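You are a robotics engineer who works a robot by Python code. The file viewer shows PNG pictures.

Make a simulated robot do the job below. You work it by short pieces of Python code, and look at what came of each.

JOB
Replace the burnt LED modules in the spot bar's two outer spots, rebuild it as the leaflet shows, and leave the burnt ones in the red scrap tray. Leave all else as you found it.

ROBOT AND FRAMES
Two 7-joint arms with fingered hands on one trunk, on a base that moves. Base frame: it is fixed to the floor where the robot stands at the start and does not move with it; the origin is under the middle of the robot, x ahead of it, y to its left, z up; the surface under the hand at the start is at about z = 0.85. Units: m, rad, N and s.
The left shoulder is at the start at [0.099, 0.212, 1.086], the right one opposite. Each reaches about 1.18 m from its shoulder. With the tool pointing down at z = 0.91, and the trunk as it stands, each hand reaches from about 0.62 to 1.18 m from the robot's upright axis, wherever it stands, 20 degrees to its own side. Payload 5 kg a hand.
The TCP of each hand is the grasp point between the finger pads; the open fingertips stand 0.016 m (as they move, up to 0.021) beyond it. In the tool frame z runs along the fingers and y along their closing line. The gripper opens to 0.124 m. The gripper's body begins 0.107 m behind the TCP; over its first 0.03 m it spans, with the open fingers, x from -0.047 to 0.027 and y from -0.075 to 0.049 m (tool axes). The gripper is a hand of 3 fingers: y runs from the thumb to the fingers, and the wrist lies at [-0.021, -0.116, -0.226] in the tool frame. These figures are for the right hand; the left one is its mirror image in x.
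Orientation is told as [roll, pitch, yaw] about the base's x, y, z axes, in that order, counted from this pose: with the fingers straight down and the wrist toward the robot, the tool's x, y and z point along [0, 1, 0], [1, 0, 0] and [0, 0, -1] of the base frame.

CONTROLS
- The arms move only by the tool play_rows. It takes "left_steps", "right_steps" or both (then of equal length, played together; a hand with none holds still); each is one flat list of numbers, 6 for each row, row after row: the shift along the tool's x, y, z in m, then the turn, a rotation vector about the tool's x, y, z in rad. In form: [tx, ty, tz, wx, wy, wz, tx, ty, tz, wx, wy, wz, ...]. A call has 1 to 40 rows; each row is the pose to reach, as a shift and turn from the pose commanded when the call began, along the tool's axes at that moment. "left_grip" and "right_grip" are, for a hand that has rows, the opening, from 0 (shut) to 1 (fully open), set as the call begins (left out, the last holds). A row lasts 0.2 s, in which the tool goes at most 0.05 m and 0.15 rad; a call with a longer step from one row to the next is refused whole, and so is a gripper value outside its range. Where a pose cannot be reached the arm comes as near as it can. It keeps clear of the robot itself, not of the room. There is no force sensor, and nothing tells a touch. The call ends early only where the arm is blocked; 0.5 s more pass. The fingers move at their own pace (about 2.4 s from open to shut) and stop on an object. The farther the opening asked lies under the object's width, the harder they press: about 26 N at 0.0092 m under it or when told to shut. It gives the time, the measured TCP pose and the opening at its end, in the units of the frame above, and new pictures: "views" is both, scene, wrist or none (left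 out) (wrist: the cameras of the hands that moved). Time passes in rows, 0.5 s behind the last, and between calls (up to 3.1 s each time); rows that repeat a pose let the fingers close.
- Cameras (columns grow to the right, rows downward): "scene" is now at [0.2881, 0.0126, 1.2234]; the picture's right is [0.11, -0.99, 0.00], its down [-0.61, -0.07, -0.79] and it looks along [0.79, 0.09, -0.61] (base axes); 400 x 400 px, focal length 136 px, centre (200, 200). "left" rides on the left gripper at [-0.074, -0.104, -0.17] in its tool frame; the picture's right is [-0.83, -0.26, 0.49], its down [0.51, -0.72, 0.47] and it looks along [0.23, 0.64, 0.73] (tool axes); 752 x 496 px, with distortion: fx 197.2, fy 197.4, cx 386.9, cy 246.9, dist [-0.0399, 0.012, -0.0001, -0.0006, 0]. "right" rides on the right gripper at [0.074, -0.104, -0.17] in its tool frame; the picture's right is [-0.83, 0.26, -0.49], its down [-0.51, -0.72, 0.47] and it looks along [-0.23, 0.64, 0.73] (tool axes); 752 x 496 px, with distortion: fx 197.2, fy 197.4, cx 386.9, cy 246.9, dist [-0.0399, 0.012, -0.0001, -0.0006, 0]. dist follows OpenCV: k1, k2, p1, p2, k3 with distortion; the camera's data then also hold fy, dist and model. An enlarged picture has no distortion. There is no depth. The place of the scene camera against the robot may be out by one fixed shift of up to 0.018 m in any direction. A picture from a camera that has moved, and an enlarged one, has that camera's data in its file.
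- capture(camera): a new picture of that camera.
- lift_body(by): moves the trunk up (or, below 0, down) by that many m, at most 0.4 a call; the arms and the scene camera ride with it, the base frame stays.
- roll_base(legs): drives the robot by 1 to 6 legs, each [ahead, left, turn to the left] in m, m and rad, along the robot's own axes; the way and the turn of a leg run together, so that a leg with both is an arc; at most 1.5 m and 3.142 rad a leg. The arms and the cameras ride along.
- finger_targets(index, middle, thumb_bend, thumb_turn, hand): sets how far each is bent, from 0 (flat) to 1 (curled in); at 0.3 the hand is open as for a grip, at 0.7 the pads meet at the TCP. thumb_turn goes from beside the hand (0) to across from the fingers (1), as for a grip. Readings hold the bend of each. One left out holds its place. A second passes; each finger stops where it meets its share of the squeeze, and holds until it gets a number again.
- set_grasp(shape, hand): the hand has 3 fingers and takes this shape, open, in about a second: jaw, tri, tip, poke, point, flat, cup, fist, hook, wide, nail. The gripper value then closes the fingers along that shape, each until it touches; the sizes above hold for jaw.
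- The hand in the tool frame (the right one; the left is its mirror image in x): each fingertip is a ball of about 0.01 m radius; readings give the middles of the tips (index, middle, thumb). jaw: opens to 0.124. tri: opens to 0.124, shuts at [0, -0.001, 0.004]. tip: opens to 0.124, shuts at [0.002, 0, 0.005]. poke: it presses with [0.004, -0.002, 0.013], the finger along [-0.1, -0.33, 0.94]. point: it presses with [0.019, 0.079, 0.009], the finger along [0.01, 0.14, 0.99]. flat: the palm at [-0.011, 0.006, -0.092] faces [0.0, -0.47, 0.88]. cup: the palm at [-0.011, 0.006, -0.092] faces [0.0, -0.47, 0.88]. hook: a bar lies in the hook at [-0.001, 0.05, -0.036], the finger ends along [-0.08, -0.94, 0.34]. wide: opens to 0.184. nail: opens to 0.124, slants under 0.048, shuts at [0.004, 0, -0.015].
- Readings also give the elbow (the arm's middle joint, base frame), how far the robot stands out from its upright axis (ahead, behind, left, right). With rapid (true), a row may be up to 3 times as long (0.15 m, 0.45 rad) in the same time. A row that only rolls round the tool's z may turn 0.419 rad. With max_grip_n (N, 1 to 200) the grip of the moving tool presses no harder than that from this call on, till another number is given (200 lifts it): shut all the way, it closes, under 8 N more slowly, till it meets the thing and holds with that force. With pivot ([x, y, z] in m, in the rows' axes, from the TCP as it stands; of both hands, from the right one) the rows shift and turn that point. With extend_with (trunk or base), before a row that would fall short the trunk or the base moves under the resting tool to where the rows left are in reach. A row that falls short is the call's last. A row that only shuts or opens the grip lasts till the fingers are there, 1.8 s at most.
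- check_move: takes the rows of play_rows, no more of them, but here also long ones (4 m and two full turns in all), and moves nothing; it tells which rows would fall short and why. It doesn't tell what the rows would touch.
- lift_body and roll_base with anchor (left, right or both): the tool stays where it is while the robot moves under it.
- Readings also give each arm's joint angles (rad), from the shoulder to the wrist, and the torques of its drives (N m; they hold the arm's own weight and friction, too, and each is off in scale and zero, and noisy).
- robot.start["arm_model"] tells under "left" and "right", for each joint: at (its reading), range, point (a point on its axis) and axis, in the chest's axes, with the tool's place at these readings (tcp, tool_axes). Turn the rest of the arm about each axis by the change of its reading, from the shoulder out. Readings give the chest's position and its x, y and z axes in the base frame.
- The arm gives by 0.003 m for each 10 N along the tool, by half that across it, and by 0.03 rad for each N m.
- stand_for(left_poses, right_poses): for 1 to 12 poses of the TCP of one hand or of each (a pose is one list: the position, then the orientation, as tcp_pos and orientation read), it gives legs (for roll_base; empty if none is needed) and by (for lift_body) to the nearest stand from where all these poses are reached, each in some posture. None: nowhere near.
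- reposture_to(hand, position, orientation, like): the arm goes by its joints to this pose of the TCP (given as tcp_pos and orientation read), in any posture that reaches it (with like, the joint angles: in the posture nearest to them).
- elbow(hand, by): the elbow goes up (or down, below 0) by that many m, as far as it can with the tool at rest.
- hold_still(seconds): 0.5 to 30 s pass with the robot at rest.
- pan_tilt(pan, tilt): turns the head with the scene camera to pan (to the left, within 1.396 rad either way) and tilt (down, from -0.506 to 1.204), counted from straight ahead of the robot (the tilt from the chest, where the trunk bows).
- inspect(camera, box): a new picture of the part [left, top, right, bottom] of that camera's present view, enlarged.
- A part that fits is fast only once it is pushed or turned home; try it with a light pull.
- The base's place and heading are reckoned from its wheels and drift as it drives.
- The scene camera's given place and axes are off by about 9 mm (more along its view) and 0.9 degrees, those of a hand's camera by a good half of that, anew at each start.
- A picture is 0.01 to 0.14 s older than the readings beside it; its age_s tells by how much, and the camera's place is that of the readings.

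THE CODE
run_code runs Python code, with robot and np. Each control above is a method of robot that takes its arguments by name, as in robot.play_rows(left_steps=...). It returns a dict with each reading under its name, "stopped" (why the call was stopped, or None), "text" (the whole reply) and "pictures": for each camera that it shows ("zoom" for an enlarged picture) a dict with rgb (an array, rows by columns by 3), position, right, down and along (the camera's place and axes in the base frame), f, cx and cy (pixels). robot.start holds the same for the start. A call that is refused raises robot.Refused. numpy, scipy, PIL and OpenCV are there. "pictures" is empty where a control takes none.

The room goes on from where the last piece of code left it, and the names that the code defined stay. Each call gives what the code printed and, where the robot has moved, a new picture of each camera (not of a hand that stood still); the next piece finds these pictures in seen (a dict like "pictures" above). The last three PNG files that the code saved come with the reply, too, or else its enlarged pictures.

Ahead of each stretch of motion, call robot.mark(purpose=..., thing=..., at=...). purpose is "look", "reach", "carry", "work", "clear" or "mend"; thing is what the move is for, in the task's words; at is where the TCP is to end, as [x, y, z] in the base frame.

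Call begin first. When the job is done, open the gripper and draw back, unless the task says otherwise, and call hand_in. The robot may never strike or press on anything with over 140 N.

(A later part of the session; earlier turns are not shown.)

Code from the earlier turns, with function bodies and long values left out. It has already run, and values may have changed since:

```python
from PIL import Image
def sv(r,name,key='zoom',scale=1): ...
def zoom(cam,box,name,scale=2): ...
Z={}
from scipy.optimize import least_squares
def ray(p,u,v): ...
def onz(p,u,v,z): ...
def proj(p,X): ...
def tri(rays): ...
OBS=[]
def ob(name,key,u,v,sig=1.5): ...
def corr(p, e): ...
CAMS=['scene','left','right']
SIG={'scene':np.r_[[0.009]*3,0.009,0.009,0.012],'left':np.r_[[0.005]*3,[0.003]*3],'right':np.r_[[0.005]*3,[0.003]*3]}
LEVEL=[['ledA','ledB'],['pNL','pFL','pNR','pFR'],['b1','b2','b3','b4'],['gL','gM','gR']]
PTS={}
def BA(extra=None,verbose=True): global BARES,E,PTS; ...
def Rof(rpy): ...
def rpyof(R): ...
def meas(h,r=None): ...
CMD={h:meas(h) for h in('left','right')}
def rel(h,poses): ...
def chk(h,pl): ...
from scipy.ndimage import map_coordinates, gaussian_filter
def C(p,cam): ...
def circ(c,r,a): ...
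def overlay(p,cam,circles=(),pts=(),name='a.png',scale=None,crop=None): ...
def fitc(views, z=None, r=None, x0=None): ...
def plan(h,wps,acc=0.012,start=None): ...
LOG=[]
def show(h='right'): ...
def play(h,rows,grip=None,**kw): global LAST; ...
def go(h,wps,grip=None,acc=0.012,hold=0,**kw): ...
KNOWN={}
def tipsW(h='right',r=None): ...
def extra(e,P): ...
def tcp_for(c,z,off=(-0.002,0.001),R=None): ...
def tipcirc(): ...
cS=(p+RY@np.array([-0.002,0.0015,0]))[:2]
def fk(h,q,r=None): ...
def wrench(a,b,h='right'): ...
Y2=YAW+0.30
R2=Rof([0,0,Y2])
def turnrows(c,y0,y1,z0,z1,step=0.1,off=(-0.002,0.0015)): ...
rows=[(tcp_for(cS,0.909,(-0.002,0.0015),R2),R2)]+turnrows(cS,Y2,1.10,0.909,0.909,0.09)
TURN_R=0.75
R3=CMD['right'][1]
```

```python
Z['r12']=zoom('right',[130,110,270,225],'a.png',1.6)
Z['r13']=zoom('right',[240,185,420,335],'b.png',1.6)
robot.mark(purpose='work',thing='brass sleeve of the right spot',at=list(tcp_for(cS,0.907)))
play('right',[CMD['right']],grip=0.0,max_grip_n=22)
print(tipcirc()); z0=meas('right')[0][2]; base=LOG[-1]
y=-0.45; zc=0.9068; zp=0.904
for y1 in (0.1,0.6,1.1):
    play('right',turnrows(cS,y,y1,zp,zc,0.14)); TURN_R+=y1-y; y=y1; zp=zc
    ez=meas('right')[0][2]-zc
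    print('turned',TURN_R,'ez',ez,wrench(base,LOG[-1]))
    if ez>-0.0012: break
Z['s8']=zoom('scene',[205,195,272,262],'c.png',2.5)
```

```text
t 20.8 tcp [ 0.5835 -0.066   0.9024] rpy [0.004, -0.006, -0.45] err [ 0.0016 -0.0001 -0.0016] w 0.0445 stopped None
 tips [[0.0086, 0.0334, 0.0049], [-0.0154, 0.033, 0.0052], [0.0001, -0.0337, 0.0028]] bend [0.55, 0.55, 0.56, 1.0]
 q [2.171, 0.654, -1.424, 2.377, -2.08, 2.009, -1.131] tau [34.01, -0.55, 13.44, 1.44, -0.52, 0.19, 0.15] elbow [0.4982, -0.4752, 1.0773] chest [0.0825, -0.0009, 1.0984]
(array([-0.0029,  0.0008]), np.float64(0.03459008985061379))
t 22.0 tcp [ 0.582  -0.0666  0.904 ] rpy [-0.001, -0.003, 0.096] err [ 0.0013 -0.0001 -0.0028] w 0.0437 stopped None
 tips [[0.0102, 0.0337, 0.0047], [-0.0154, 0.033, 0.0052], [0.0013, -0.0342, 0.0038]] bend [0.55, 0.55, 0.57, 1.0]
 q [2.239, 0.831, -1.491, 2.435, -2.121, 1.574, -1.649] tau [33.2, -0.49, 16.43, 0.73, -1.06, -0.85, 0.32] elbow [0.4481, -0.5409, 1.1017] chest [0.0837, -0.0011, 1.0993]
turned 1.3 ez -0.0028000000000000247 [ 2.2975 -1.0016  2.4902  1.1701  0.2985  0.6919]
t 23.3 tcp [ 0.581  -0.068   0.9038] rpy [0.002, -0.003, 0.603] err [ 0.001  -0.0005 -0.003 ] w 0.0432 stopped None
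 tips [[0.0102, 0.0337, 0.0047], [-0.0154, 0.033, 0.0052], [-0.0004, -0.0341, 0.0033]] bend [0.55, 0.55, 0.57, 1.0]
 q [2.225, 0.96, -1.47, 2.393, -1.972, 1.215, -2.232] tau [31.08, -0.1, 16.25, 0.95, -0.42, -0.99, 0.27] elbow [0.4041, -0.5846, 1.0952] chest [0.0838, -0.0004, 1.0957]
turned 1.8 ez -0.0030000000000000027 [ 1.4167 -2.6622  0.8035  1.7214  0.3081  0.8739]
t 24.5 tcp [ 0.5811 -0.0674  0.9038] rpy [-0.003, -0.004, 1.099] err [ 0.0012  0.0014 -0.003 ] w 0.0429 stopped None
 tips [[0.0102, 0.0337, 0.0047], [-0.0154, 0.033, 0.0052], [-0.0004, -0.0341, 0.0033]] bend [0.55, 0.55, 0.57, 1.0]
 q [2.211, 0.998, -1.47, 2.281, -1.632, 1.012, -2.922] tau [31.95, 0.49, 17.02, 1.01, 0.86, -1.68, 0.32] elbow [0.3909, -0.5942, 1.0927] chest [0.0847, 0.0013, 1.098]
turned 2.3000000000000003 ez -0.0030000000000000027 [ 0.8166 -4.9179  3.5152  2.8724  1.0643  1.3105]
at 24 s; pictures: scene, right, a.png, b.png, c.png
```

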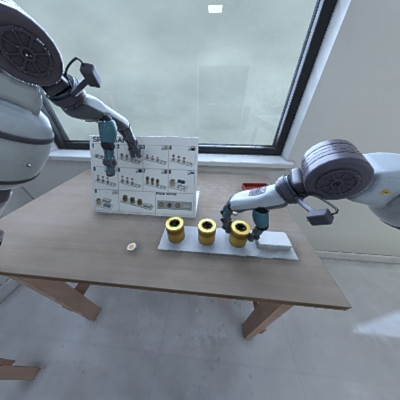

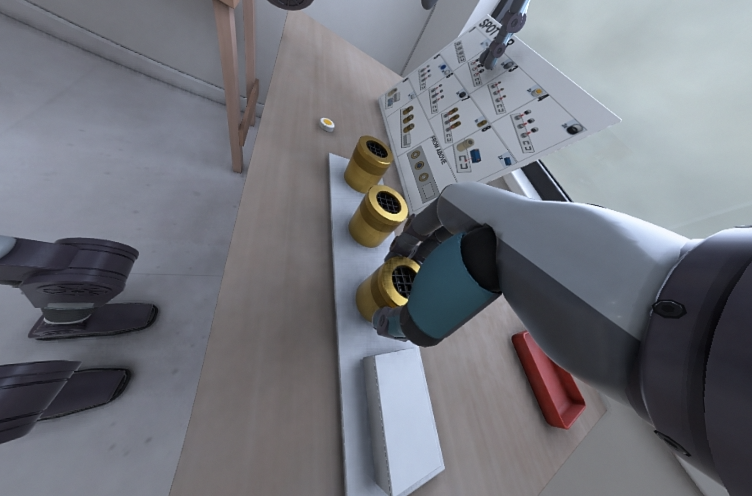

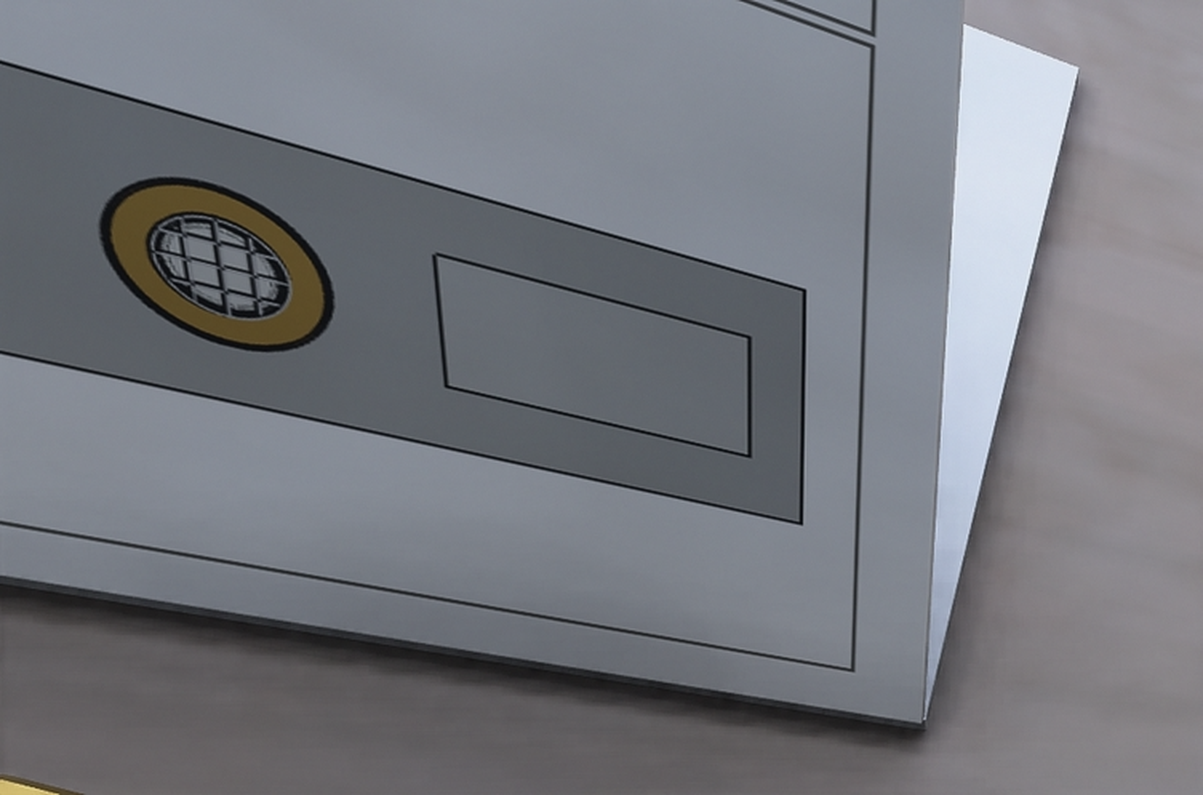

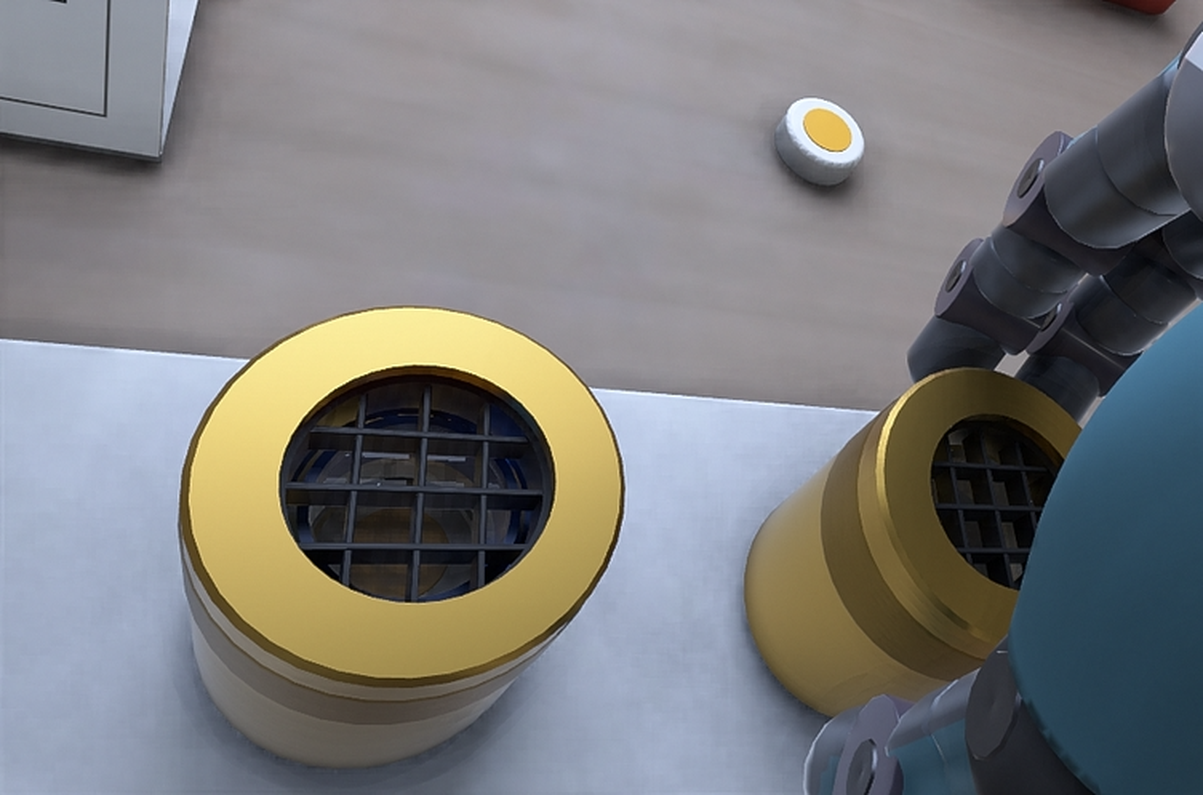

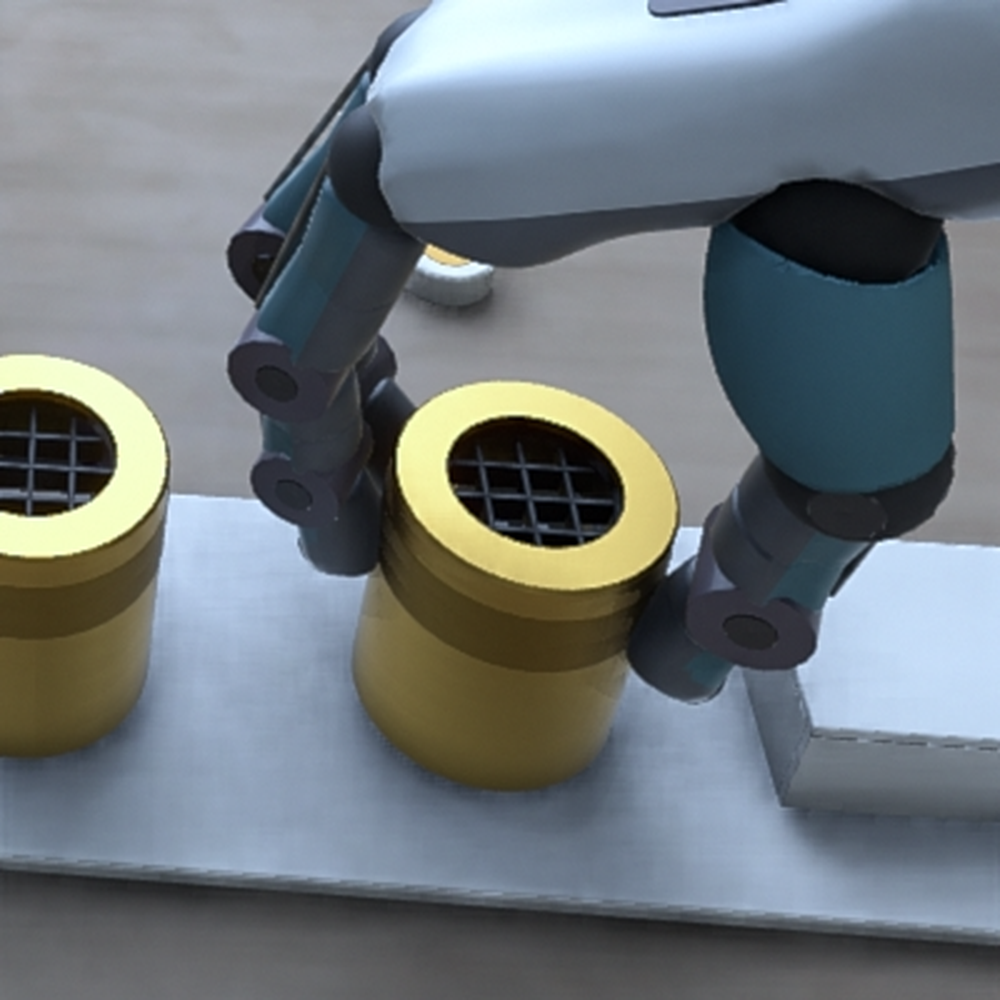

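```python
p,Rr=CMD['right']; p=p.copy(); base=LOG[-1]
play('right',[(p+[0,0,dz],Rr) for dz in (0.002,0.004)])
print(tipcirc(),wrench(base,LOG[-1]))
Z['s8']=zoom('scene',[205,195,272,262],'c.png',2.5)
```

```text
t 25.3 tcp [ 0.5811 -0.0677  0.9043] rpy [0.001, -0.002, 1.098] err [ 0.0012  0.0011 -0.0065] w 0.0427 stopped None
 tips [[0.0103, 0.0338, 0.0056], [-0.0154, 0.033, 0.0052], [-0.0004, -0.0341, 0.0033]] bend [0.55, 0.55, 0.57, 1.0]
 q [2.211, 0.998, -1.466, 2.281, -1.625, 1.016, -2.923] tau [35.25, 0.85, 20.01, 0.59, 0.58, -1.92, 0.4] elbow [0.3909, -0.5942, 1.0927] chest [0.084, 0.0007, 1.0973]
(array([-0.0015,  0.0009]), np.float64(0.03499081816364507)) [-0.1796 -0.2376  6.6401 -0.5111 -0.1449 -0.2682]
at 25 s; pictures: scene, c.png
```

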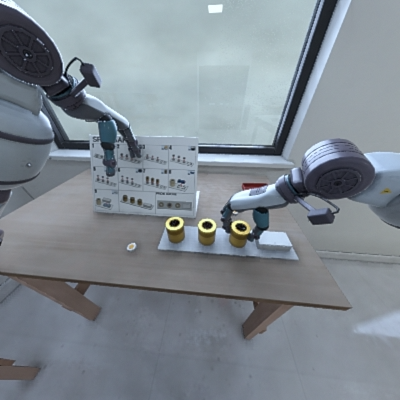

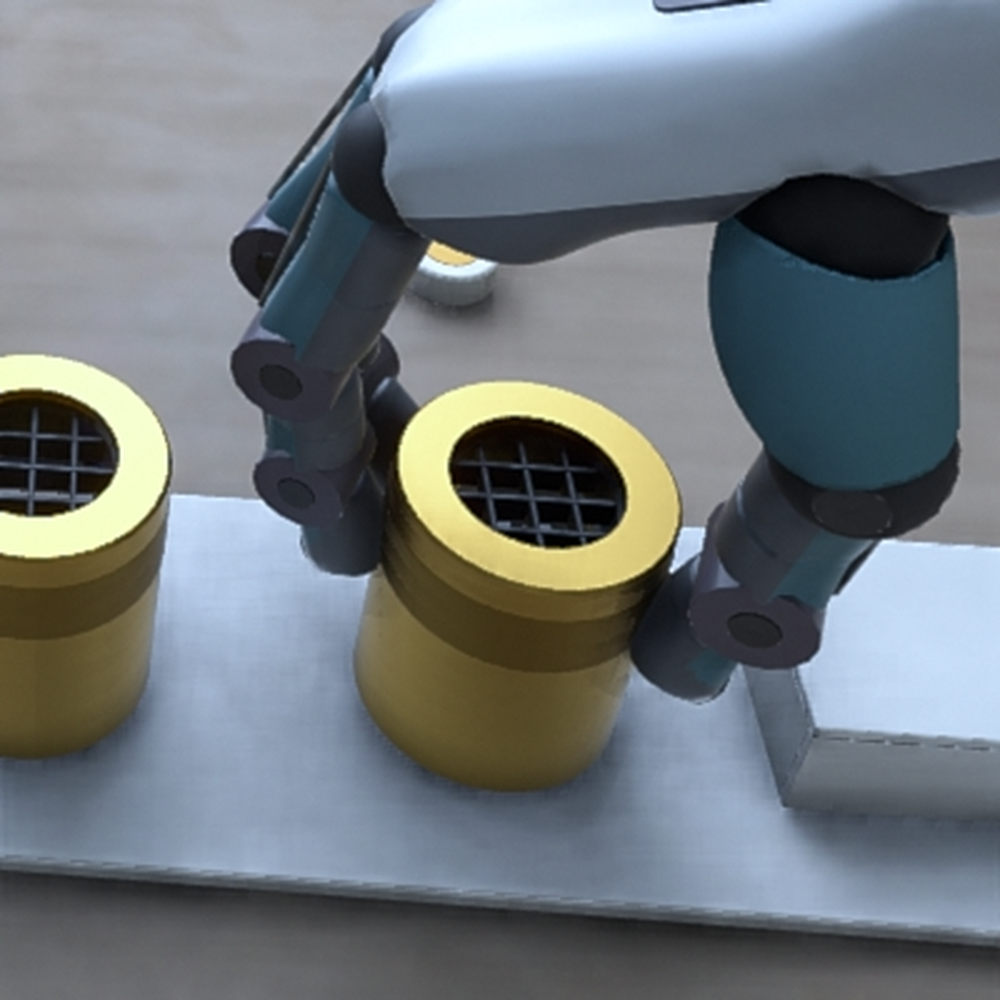

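```python
Z['r14']=zoom('right',[345,245,435,335],'a.png',1.6)
Image.fromarray(Z['r10']['rgb'].astype(np.uint8)).resize((1203,793),Image.LANCZOS).save('b.png')
Z['r15']=zoom('right',[375,20,625,190],'c.png',1.6)
```

```text
at 25 s; pictures: a.png, b.png, c.png
```

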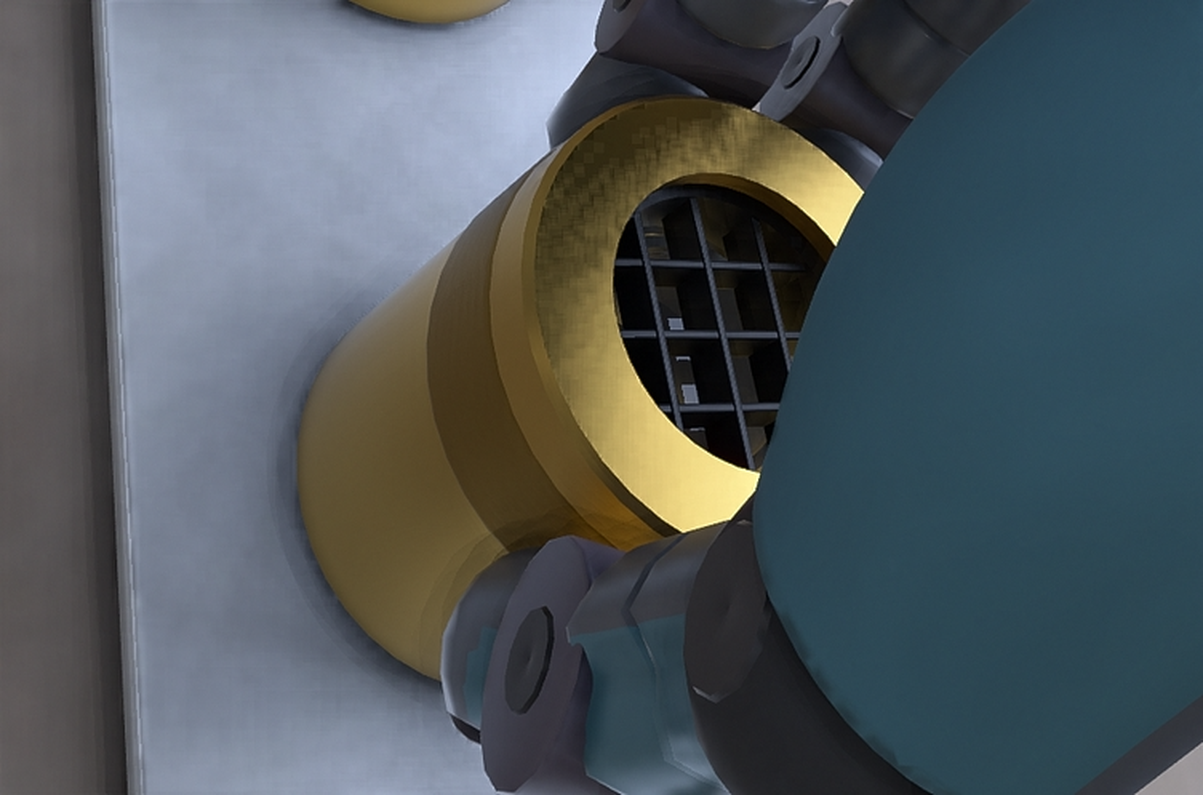

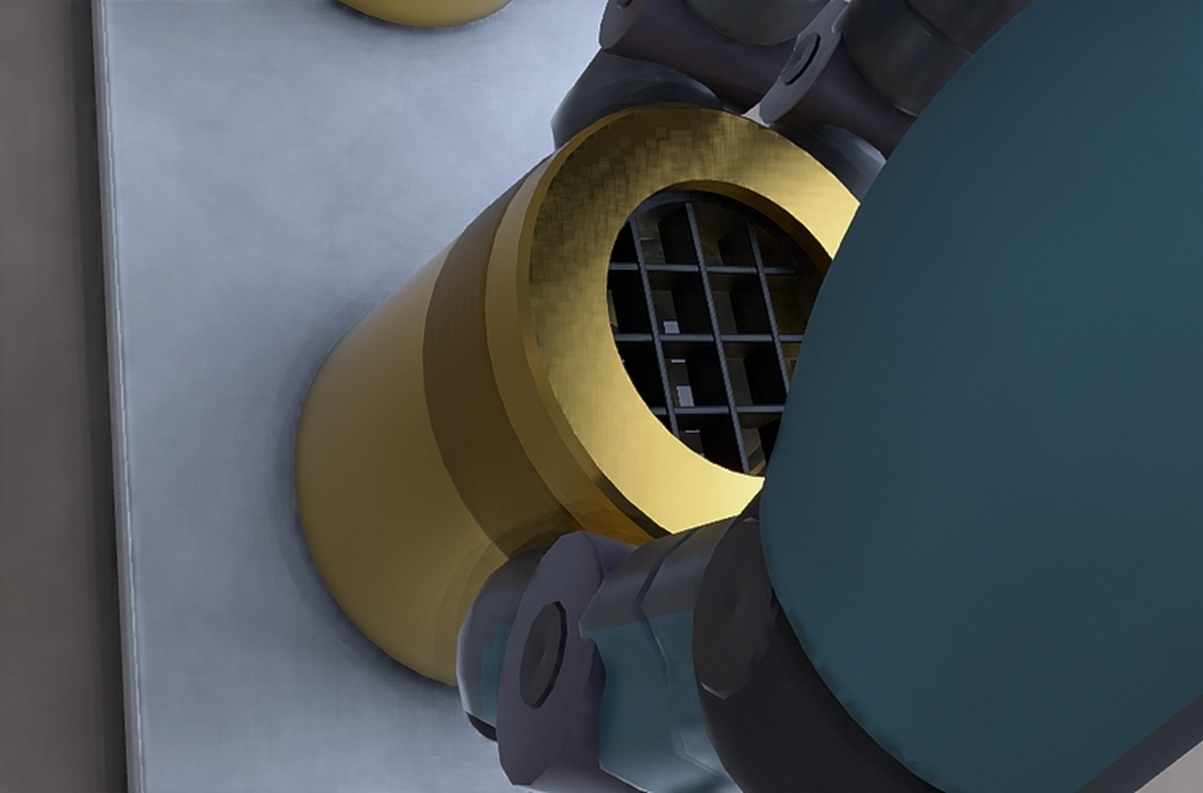

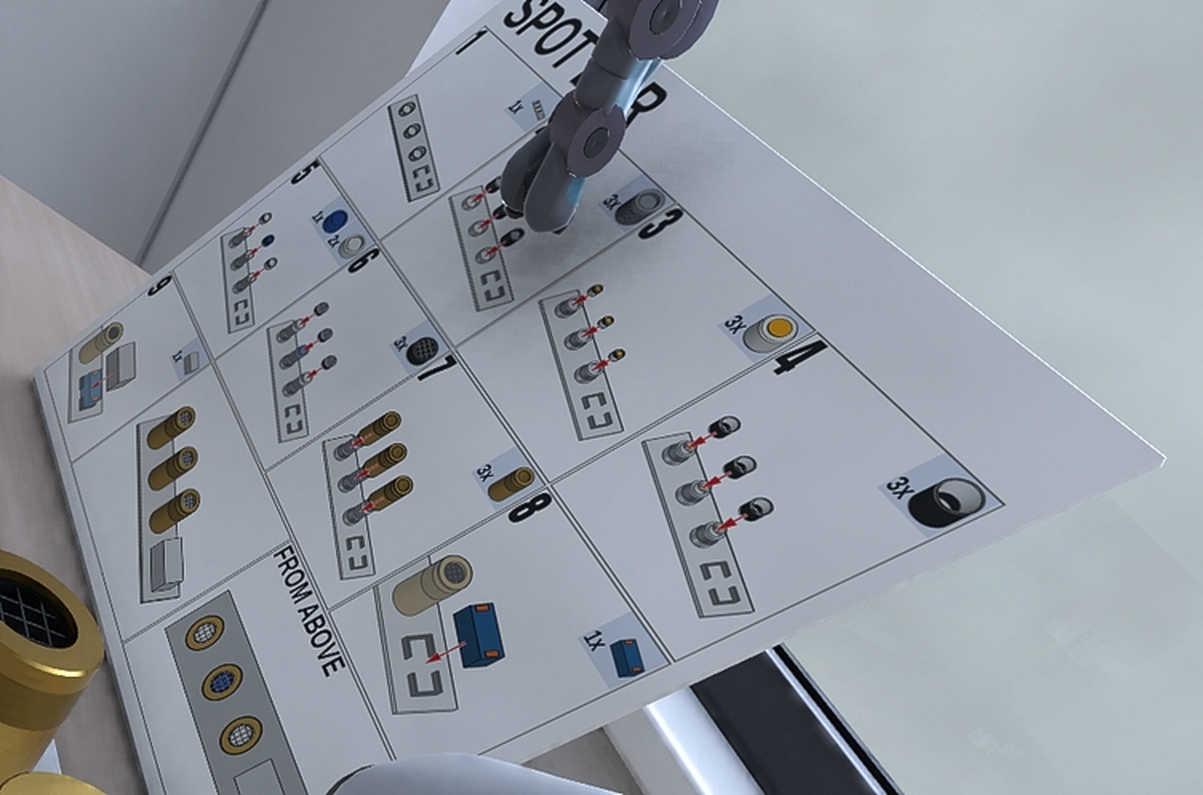

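```python
cS=np.array([0.5816,-0.0680])
OFFS=(-0.002,0.0012)
def stroke_back(c,y0,y1,z,grip=0.58):
    Rr=Rof([0,0,y0])
    rows=[(tcp_for(c,z,OFFS,Rr),Rr)]*3+turnrows(c,y0,y1,z,z,0.2,OFFS)
    t=robot.check_move(right_steps=rel('right',rows))['text']; print(t)
    assert t.startswith('every row')
    play('right',rows,grip=grip)
robot.mark(purpose='reach',thing='brass sleeve of the right spot',at=list(tcp_for(cS,0.905)))
stroke_back(cS,1.10,-1.1,0.905)
```

```text
every row is in reach
right fingertips at the last pose, as now bent (base frame): [[0.607, -0.091, 0.899], [0.584, -0.103, 0.9], [0.568, -0.036, 0.901]]
t 28.6 tcp [ 0.5823 -0.0663  0.9043] rpy [0.004, 0.002, -1.101] err [-0.0005 -0.0003 -0.0007] w 0.0713 stopped None
 tips [[0.0092, 0.0464, 0.0052], [-0.0159, 0.0455, 0.0051], [0.0, -0.0474, 0.0042]] bend [0.47, 0.46, 0.47, 1.0]
 q [2.602, 0.475, -1.873, 2.211, -1.588, 1.874, -0.391] tau [36.46, 0.38, 13.62, -3.29, -0.64, 1.19, 0.13] elbow [0.5055, -0.3989, 1.2512] chest [0.0824, 0.0011, 1.0995]
at 29 s; pictures: scene, right
```

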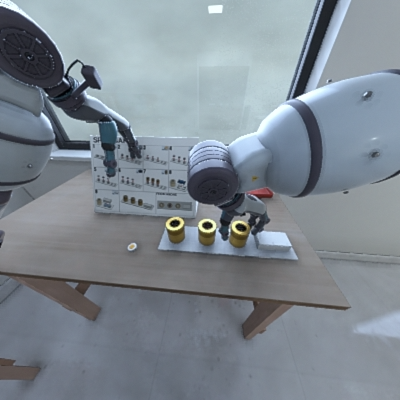

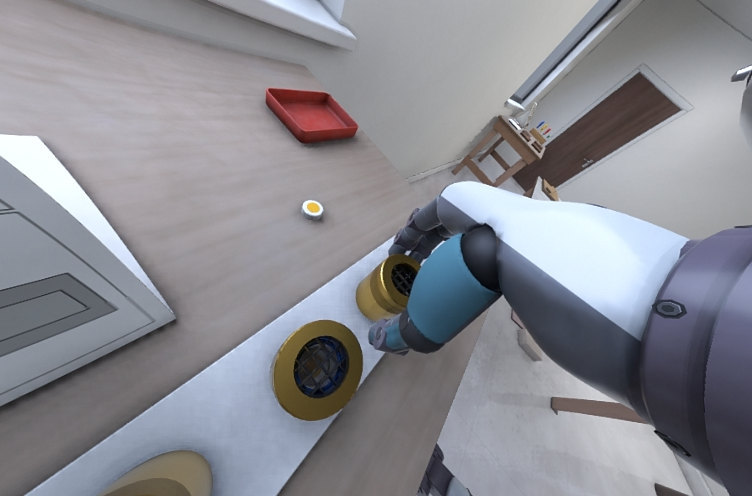

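```python
Z['r16']=zoom('right',[255,170,425,430],'a.png',1.6)
robot.mark(purpose='work',thing='brass sleeve of the right spot',at=list(tcp_for(cS,0.910)))
play('right',[CMD['right']],grip=0.0,max_grip_n=22)
print(tipcirc()); z0=meas('right')[0][2]
y=-1.1; zp=0.905
for y1,zc in ((-0.37,0.910),(0.36,0.9103),(1.1,0.9106)):
    play('right',turnrows(cS,y,y1,zp,zc,0.147,OFFS)); TURN_R+=y1-y; y=y1; zp=zc
    ez=meas('right')[0][2]-zc
    print('turned',TURN_R,'ez',ez)
    if ez>-0.003: break
Z['s8']=zoom('scene',[205,195,272,262],'c.png',2.5)
Z['r17']=zoom('right',[345,245,435,335],'b.png',1.6)
```

```text
t 30.5 tcp [ 0.583  -0.0668  0.9046] rpy [-0.001, -0.005, -1.097] err [ 0.0002 -0.0008 -0.0004] w 0.0447 stopped None
 tips [[0.0091, 0.0346, 0.0056], [-0.0156, 0.0317, 0.0053], [0.0001, -0.0329, 0.0042]] bend [0.54, 0.56, 0.56, 1.0]
 q [2.602, 0.473, -1.873, 2.21, -1.588, 1.878, -0.396] tau [35.97, -1.36, 13.98, -2.77, -0.38, 0.6, 0.21] elbow [0.5092, -0.3994, 1.249] chest [0.0824, 0.0006, 1.0995]
(array([0.0005, 0.0014]), np.float64(0.03430171018420752))
t 31.9 tcp [ 0.5815 -0.0675  0.9058] rpy [-0.005, 0.0, -0.367] err [ 0.0003 -0.0018 -0.0042] w 0.0444 stopped None
 tips [[0.0091, 0.0346, 0.0056], [-0.0156, 0.0317, 0.0053], [0.0001, -0.0329, 0.0042]] bend [0.54, 0.55, 0.56, 1.0]
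 q [2.635, 0.644, -1.887, 2.389, -1.932, 1.613, -1.045] tau [36.53, -4.39, 18.12, -2.85, -1.56, 0.08, 0.39] elbow [0.4682, -0.4716, 1.2446] chest [0.0839, -0.0004, 1.0975]
turned 3.0300000000000002 ez -0.0041999999999999815
t 33.3 tcp [ 0.5826 -0.0678  0.9063] rpy [-0.005, -0.003, 0.362] err [ 0.0028 -0.0012 -0.004 ] w 0.0439 stopped None
 tips [[0.0089, 0.0338, 0.0053], [-0.0156, 0.0317, 0.0053], [-0.0007, -0.0342, 0.0042]] bend [0.54, 0.55, 0.56, 1.0]
 q [2.621, 0.874, -1.904, 2.423, -2.039, 1.148, -1.813] tau [34.07, -6.22, 19.56, -2.3, -1.52, -2.13, 0.53] elbow [0.4067, -0.5594, 1.2068] chest [0.0838, -0.0002, 1.0978]
turned 3.7600000000000002 ez -0.0040000000000000036
t 34.8 tcp [ 0.5824 -0.0688  0.906 ] rpy [-0.003, -0.001, 1.104] err [ 0.0031 -0.0006 -0.0046] w 0.0432 stopped None
 tips [[0.0089, 0.0338, 0.0053], [-0.0159, 0.0306, 0.0055], [0.0016, -0.0347, 0.004]] bend [0.54, 0.56, 0.56, 1.0]
 q [2.587, 0.972, -1.899, 2.278, -1.546, 0.794, -2.925] tau [34.36, -5.35, 20.36, -1.04, 0.78, -2.63, 0.51] elbow [0.3811, -0.59, 1.1881] chest [0.0842, 0.0001, 1.0981]
turned 4.5 ez -0.0045999999999999375
at 35 s; pictures: scene, right, a.png, c.png, b.png
```

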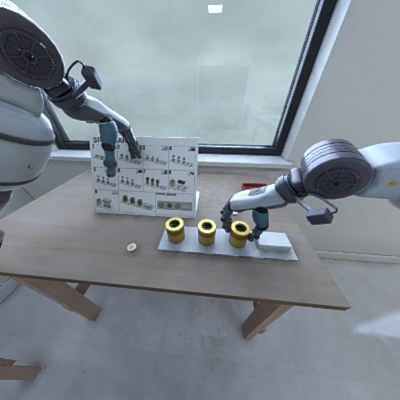

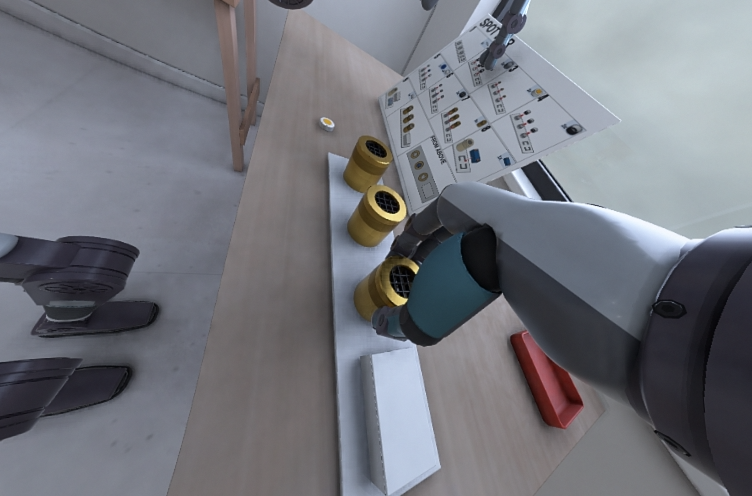

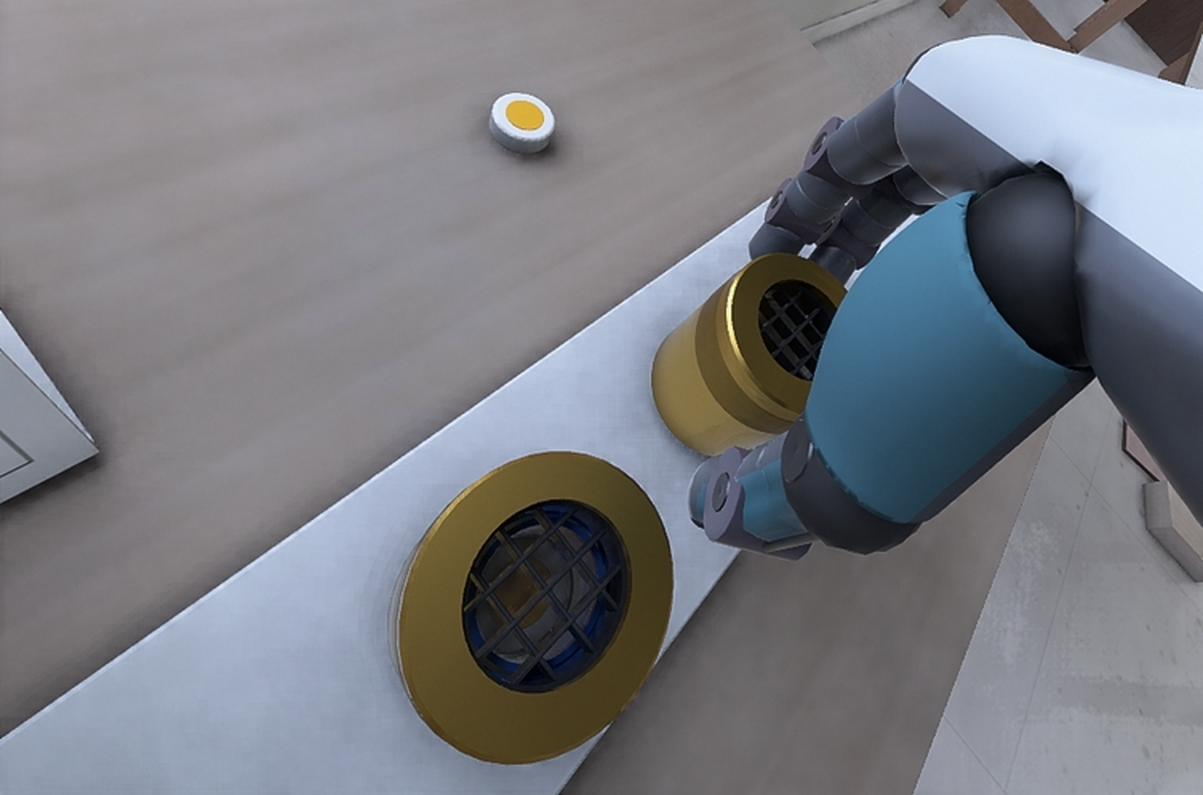

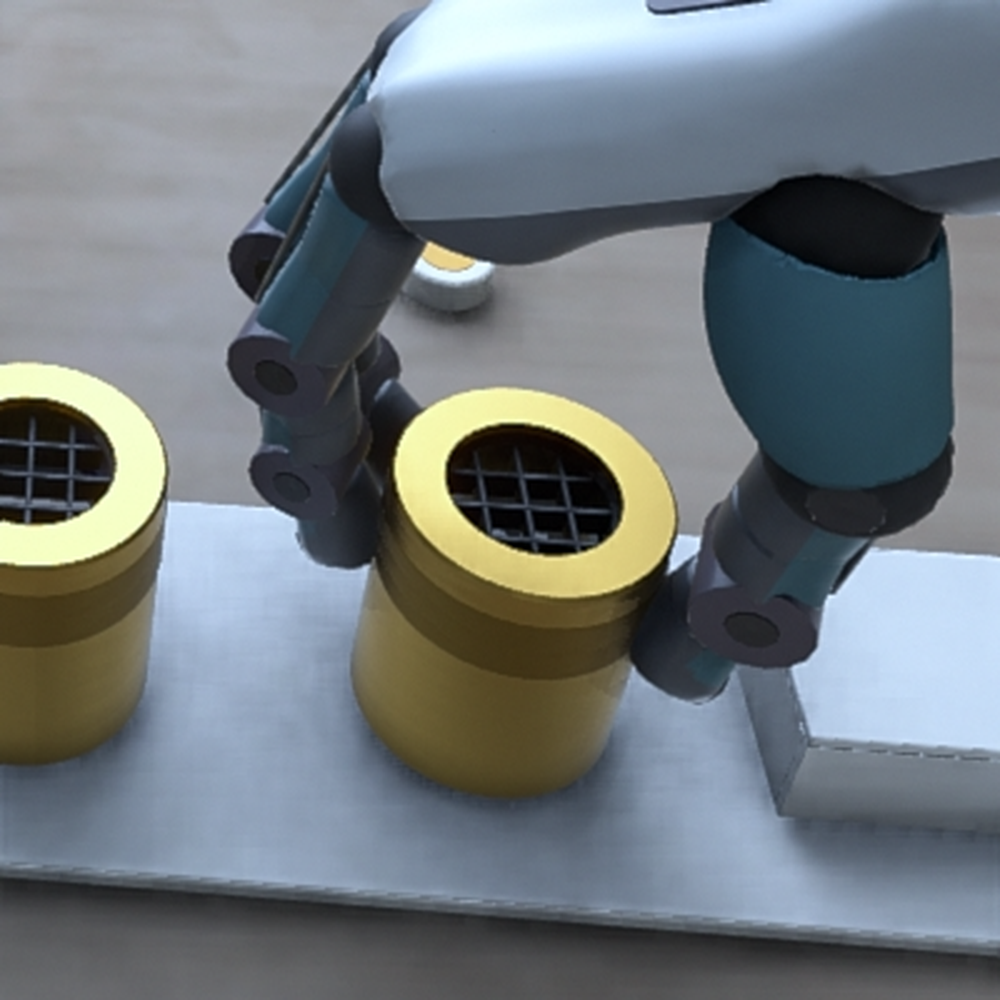

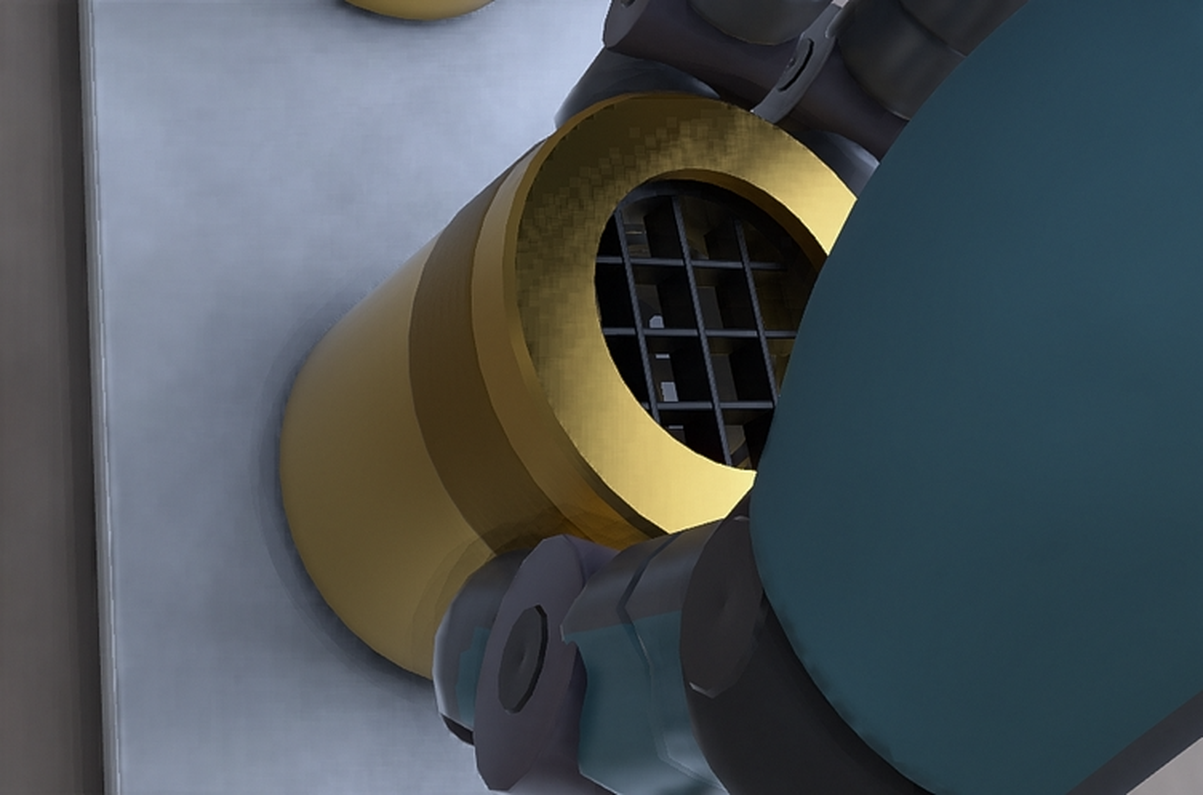

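```python
for n,a in zip(['f0','f1','f2','f3','f4','f5','f6'],[(853,670),(805,290),(802,524),(436,254),(750,337),(750,456),(446,387)]): ob(n,'r12',*a,2)
ob('f0','r13',105,115);ob('ledB','r13',827,130);ob('ledB','r16',525,115)
ob('f7','r15',231,591,2);ob('f8','r15',165,629,2)
ob('gM2','r13',420,490,2);ob('gM2','r16',547,591,4)
def BA(verbose=True):
    global E,PTS,BARES
    names=sorted(set(o[0] for o in OBS)); key=lambda o:(o[1],tuple(np.round(o[2]['position'],4)))
    shots=sorted(set(key(o) for o in OBS)); X0=[]
    for n in names:
        rs=[ray(C(o[2],o[1]),o[3],o[4]) for o in OBS if o[0]==n]
        if n in PTS: X0.append(PTS[n])
        elif n in KNOWN: X0.append(KNOWN[n])
        elif len(rs)>1: X0.append(tri(rs)[0])
        else: o,d=rs[0]; X0.append(o+d*(0.86-o[2])/d[2])
    nn=18+3*len(names); SS=np.r_[[0.0012]*3,[0.0005]*3]
    def unpack(x): return {c:x[6*i:6*i+6] for i,c in enumerate(CAMS)},{n:x[18+3*i:21+3*i] for i,n in enumerate(names)},{s:x[nn+6*i:nn+6*i+6] for i,s in enumerate(shots)}
    keys=[key(o) for o in OBS]
    def f(x):
        e,P,N=unpack(x);r=[];cache={}
        for (n,c,p,u,v,s),k in zip(OBS,keys):
            if id(p) not in cache: cache[id(p)]=corr(p,e[c]+N[k])
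            r+=list((proj(cache[id(p)],P[n])[0]-[u,v])/s)
        for c in CAMS: r+=list(e[c]/SIG[c])
        for k in shots: r+=list(N[k]/SS)
        for L in LEVEL:
            L=[n for n in L if n in P]
            for n in L[1:]: r.append((P[n][2]-P[L[0]][2])/0.0004)
        for n in KNOWN: r+=list((P[n]-KNOWN[n])/0.0008)
        return np.array(r)
    s=least_squares(f,np.r_[np.concatenate([E[c] for c in CAMS]),np.ravel(X0),np.zeros(6*len(shots))],x_scale=0.003,loss='soft_l1',f_scale=2,max_nfev=15)
    E,PTS,N=unpack(s.x); BARES=s
    sd=np.sqrt(np.diag(np.linalg.inv(s.jac.T@s.jac))); sE,sP,_=unpack(sd)
    for c in CAMS: print(c,E[c],'+-',sE[c])
    for n in names:
        if n[0] in 'glp': print(n,PTS[n],'+-',sP[n])
    r=s.fun[:2*len(OBS)].reshape(-1,2)
    print('rms',np.sqrt((r**2).mean()),[(OBS[i][0],OBS[i][1],r[i].round(1).tolist()) for i in range(len(OBS)) if np.abs(r[i]).max()>2.5])
    print('shot noise',np.abs(np.array(list(N.values()))).max(0))
LEVEL[3].append('gM2')
BA()
def edges(p,cam,c,r,angs,feat,w=0.003,sign=0):
    q=C(p,cam); F=gaussian_filter(feat(p['rgb'].astype(float)),1.0); out=[]
    ds=np.linspace(-w,w,61)
    for a in angs:
        X=np.stack([c[0]+(r+ds)*np.cos(a),c[1]+(r+ds)*np.sin(a),np.full_like(ds,c[2])],1); uv=proj(q,X)
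        if uv.min()<2 or uv[:,0].max()>F.shape[1]-3 or uv[:,1].max()>F.shape[0]-3: continue
        g=np.gradient(map_coordinates(F,[uv[:,1]-0.5,uv[:,0]-0.5],order=1)); g=np.abs(g) if sign==0 else g*sign
        i=int(np.argmax(g[1:-1]))+1; out.append((uv[i,0],uv[i,1],g[i]))
    return np.array(out)
YEL=lambda I:(I[...,0]+I[...,1])/2-I[...,2]
GRY=lambda I:I.mean(2)
def autoc(p,cam,c,r,angs,feat,w=0.003,sign=0,freer=False,freez=False):
    c=np.array(c,float)
    for ww in (w,w/2):
        e=edges(p,cam,c,r,angs,feat,ww,sign); e=e[e[:,2]>0.3*np.median(e[:,2])]
        rays=[ray(C(p,cam),u,v) for u,v,_ in e]; O=rays[0][0]; D=np.array([d for _,d in rays])
        def f(x):
            z=c[2]+(x[2] if freez else 0); rr=r+(x[2] if freer else 0)
            P=O+D*((z-O[2])/D[:,2])[:,None]; return np.r_[np.hypot(P[:,0]-x[0],P[:,1]-x[1])-rr,x[2]*1e-3]
        s=least_squares(f,[c[0],c[1],0],loss='cauchy',f_scale=0.0002,x_scale=0.001)
        c[:2]=s.x[:2]
        if freez:c[2]+=s.x[2]
        if freer:r+=s.x[2]
    return c,r,float(np.median(np.abs(s.fun))),len(e)
yaw_now=lambda: rpyof(CMD['right'][1])[2]
A=np.linspace(0,1,50)
for k,yw in (('r11',0.47),('r10',1.1),('r14',1.1),('r17',1.1)):
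    print(k,autoc(Z[k],'right',[0.5816,-0.068,0.922],0.0172,yw+0.9+A*2.2,YEL,0.004,1))
c,r,_,_=autoc(Z['r17'],'right',[0.5816,-0.068,0.922],0.0172,1.1+0.9+A*2.2,YEL,0.004,1)
overlay(Z['r17'],'right',[np.r_[c,r],np.r_[c[:2],0.856,0.028]],name='a.png')
```

```text
scene [ 0.008   0.0006 -0.0007 -0.0088 -0.013   0.0008] +- [0.0041 0.0039 0.0025 0.002  0.002  0.0017]
left [-0.0011  0.0054  0.0048 -0.0021 -0.0003 -0.0065] +- [0.0031 0.004  0.0029 0.0018 0.0013 0.0019]
right [ 0.0012 -0.0083  0.0006 -0.0014  0.0012  0.0027] +- [0.0031 0.0023 0.0024 0.0009 0.0009 0.0012]
gL [0.5768 0.1338 0.9176] +- [0.0009 0.001  0.0013]
gM [0.58   0.0328 0.9176] +- [0.0007 0.0008 0.0013]
gM2 [0.5796 0.0324 0.9176] +- [0.0007 0.0008 0.0013]
gR [ 0.5824 -0.0683  0.9175] +- [0.0007 0.0007 0.0013]
ledA [0.521  0.2637 0.8597] +- [0.0011 0.0014 0.0014]
ledB [ 0.7244 -0.074   0.8596] +- [0.0007 0.0007 0.0014]
pFL [0.6257 0.1844 0.8546] +- [0.0012 0.0014 0.0016]
pFR [ 0.637  -0.2374  0.8546] +- [0.0011 0.001  0.0016]
pNL [0.5255 0.1817 0.8546] +- [0.001  0.0012 0.0016]
pNR [ 0.5373 -0.2402  0.8546] +- [0.0008 0.001  0.0016]
rms 0.33868586544783613 []
shot noise [0.0009 0.0005 0.0003 0.0001 0.0003 0.0003]
r11 (array([ 0.583 , -0.0688,  0.922 ]), 0.0172, 6.816579839590345e-05, 50)
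r10 (array([ 0.5827, -0.0684,  0.922 ]), 0.0172, 5.581148436948832e-05, 50)
r14 (array([ 0.5829, -0.0681,  0.922 ]), 0.0172, 7.360577951414857e-05, 50)
r17 (array([ 0.5833, -0.0679,  0.922 ]), 0.0172, 8.457655147698154e-05, 50)
at 35 s; pictures: a.png
```

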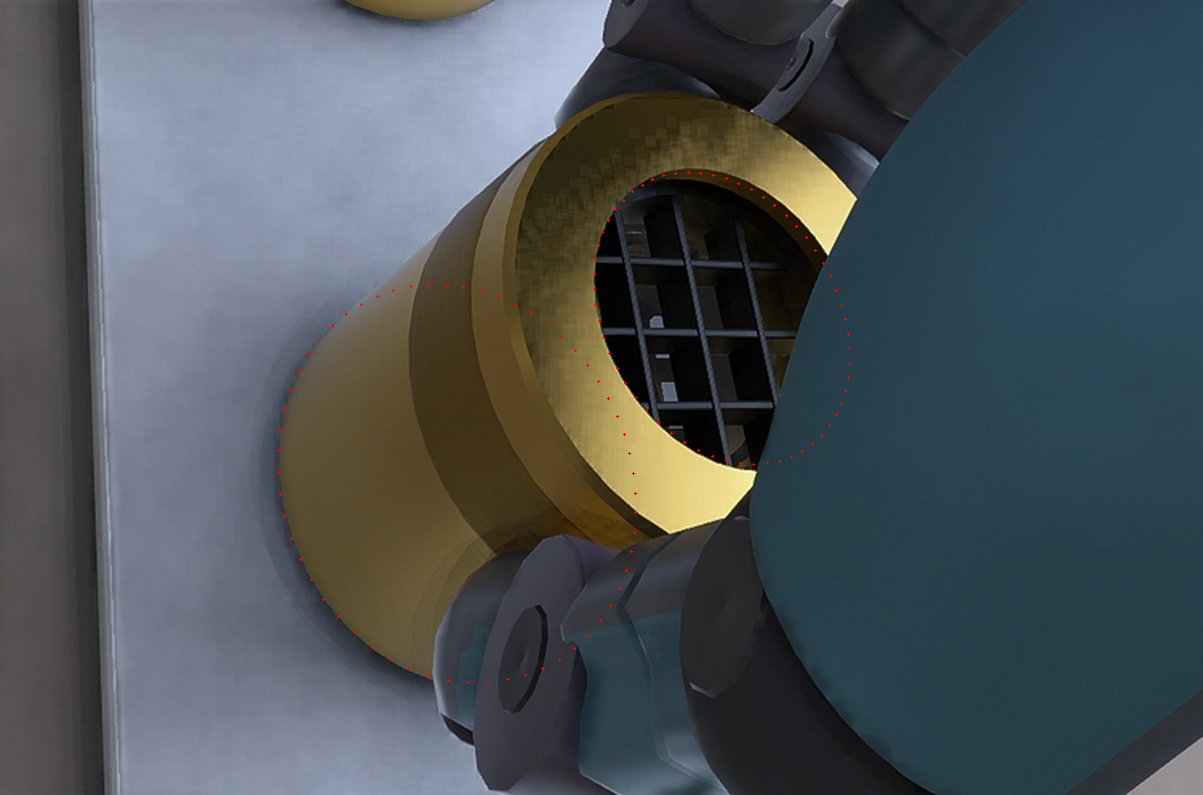

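```python
cW=np.array([0.5826,-0.0682]); cS=cW-[0.0007,-0.0003]
def ingrip(cw,ztop):
    p=robot.inspect(camera='right',box=[345,245,435,335])['pictures']['zoom']
    c,r,res,n=autoc(p,'right',[cw[0],cw[1],ztop],0.0172,yaw_now()+0.7+A*2.6,YEL,0.004,1)
    pm,Rm=meas('right'); off=Rm.T@(c-pm); print('centre',c,'off',off,res); return c,off
robot.mark(purpose='reach',thing='brass sleeve of the right spot',at=list(tcp_for(cS,0.906)))
stroke_back(cS,1.10,-1.2,0.906)
robot.mark(purpose='work',thing='brass sleeve of the right spot',at=list(tcp_for(cS,0.911)))
play('right',[CMD['right']],grip=0.0,max_grip_n=22)
c,off=ingrip(cW,0.9235)
y=-1.2; zp=0.906
for y1,zc in ((-0.43,0.911),(0.33,0.9113),(1.1,0.9116)):
    play('right',turnrows(cS,y,y1,zp,zc,0.13,tuple(off[:2]))); TURN_R+=y1-y; y=y1; zp=zc
    ez=meas('right')[0][2]-zc
    print('turned',TURN_R,'ez',ez)
    if ez>-0.003: break
Z['s8']=zoom('scene',[205,195,272,262],'c.png',2.5)
Z['r18']=zoom('right',[345,245,435,335],'b.png',1.6)
```

```text
every row is in reach
right fingertips at the last pose, as now bent (base frame): [[0.605, -0.095, 0.901], [0.58, -0.101, 0.901], [0.572, -0.034, 0.902]]
t 38.4 tcp [ 0.5824 -0.0671  0.9057] rpy [0.004, -0.003, -1.201] err [-0.0009 -0.001  -0.0003] w 0.0702 stopped None
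 tips [[0.0092, 0.0453, 0.0051], [-0.0142, 0.0452, 0.0051], [-0.0001, -0.0472, 0.0026]] bend [0.47, 0.47, 0.48, 1.0]
 q [2.658, 0.44, -1.936, 2.18, -1.51, 1.833, -0.314] tau [36.19, 0.26, 13.52, -3.38, -0.61, 1.25, 0.16] elbow [0.5057, -0.3872, 1.2752] chest [0.0818, -0.0003, 1.1011]
t 40.1 tcp [ 0.5845 -0.0665  0.9059] rpy [0.003, -0.003, -1.199] err [ 0.0012 -0.0004 -0.0001] w 0.0461 stopped None
 tips [[0.0075, 0.0338, 0.0053], [-0.0161, 0.0331, 0.0055], [-0.0002, -0.0338, 0.0029]] bend [0.55, 0.55, 0.55, 1.0]
 q [2.66, 0.44, -1.936, 2.18, -1.51, 1.833, -0.318] tau [35.58, 0.0, 13.37, -2.89, -0.23, 0.92, 0.09] elbow [0.5057, -0.3872, 1.2752] chest [0.0824, -0.0011, 1.1003]
centre [ 0.5818 -0.0685  0.9235] off [-0.0032  0.0009 -0.0176] 7.119316331363756e-05
t 41.8 tcp [ 0.5826 -0.0654  0.9058] rpy [-0.007, -0.002, -0.424] err [ 0.0002 -0.0008 -0.0052] w 0.0452 stopped None
 tips [[0.0093, 0.0331, 0.0046], [-0.0161, 0.0331, 0.0055], [-0.0009, -0.0339, 0.0041]] bend [0.55, 0.55, 0.57, 1.0]
 q [2.683, 0.607, -1.937, 2.375, -1.895, 1.597, -0.977] tau [38.17, -2.69, 18.19, -4.52, -2.55, -0.1, 0.45] elbow [0.4683, -0.4575, 1.2683] chest [0.0834, -0.0015, 1.1002]
turned 5.27 ez -0.005199999999999982
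t 43.4 tcp [ 0.5818 -0.0657  0.9086] rpy [-0.002, 0.002, 0.331] err [ 0.0018 -0.0006 -0.0027] w 0.0442 stopped None
 tips [[0.0088, 0.0319, 0.0047], [-0.0161, 0.0331, 0.0055], [0.0001, -0.0352, 0.004]] bend [0.55, 0.55, 0.57, 1.0]
 q [2.635, 0.862, -1.897, 2.424, -2.025, 1.171, -1.78] tau [34.93, -5.91, 19.62, -3.24, -1.81, -1.6, 0.52] elbow [0.4104, -0.552, 1.2153] chest [0.0839, -0.0008, 1.096]
turned 6.029999999999999 ez -0.0027000000000000357
at 43 s; pictures: scene, right, c.png, b.png
```

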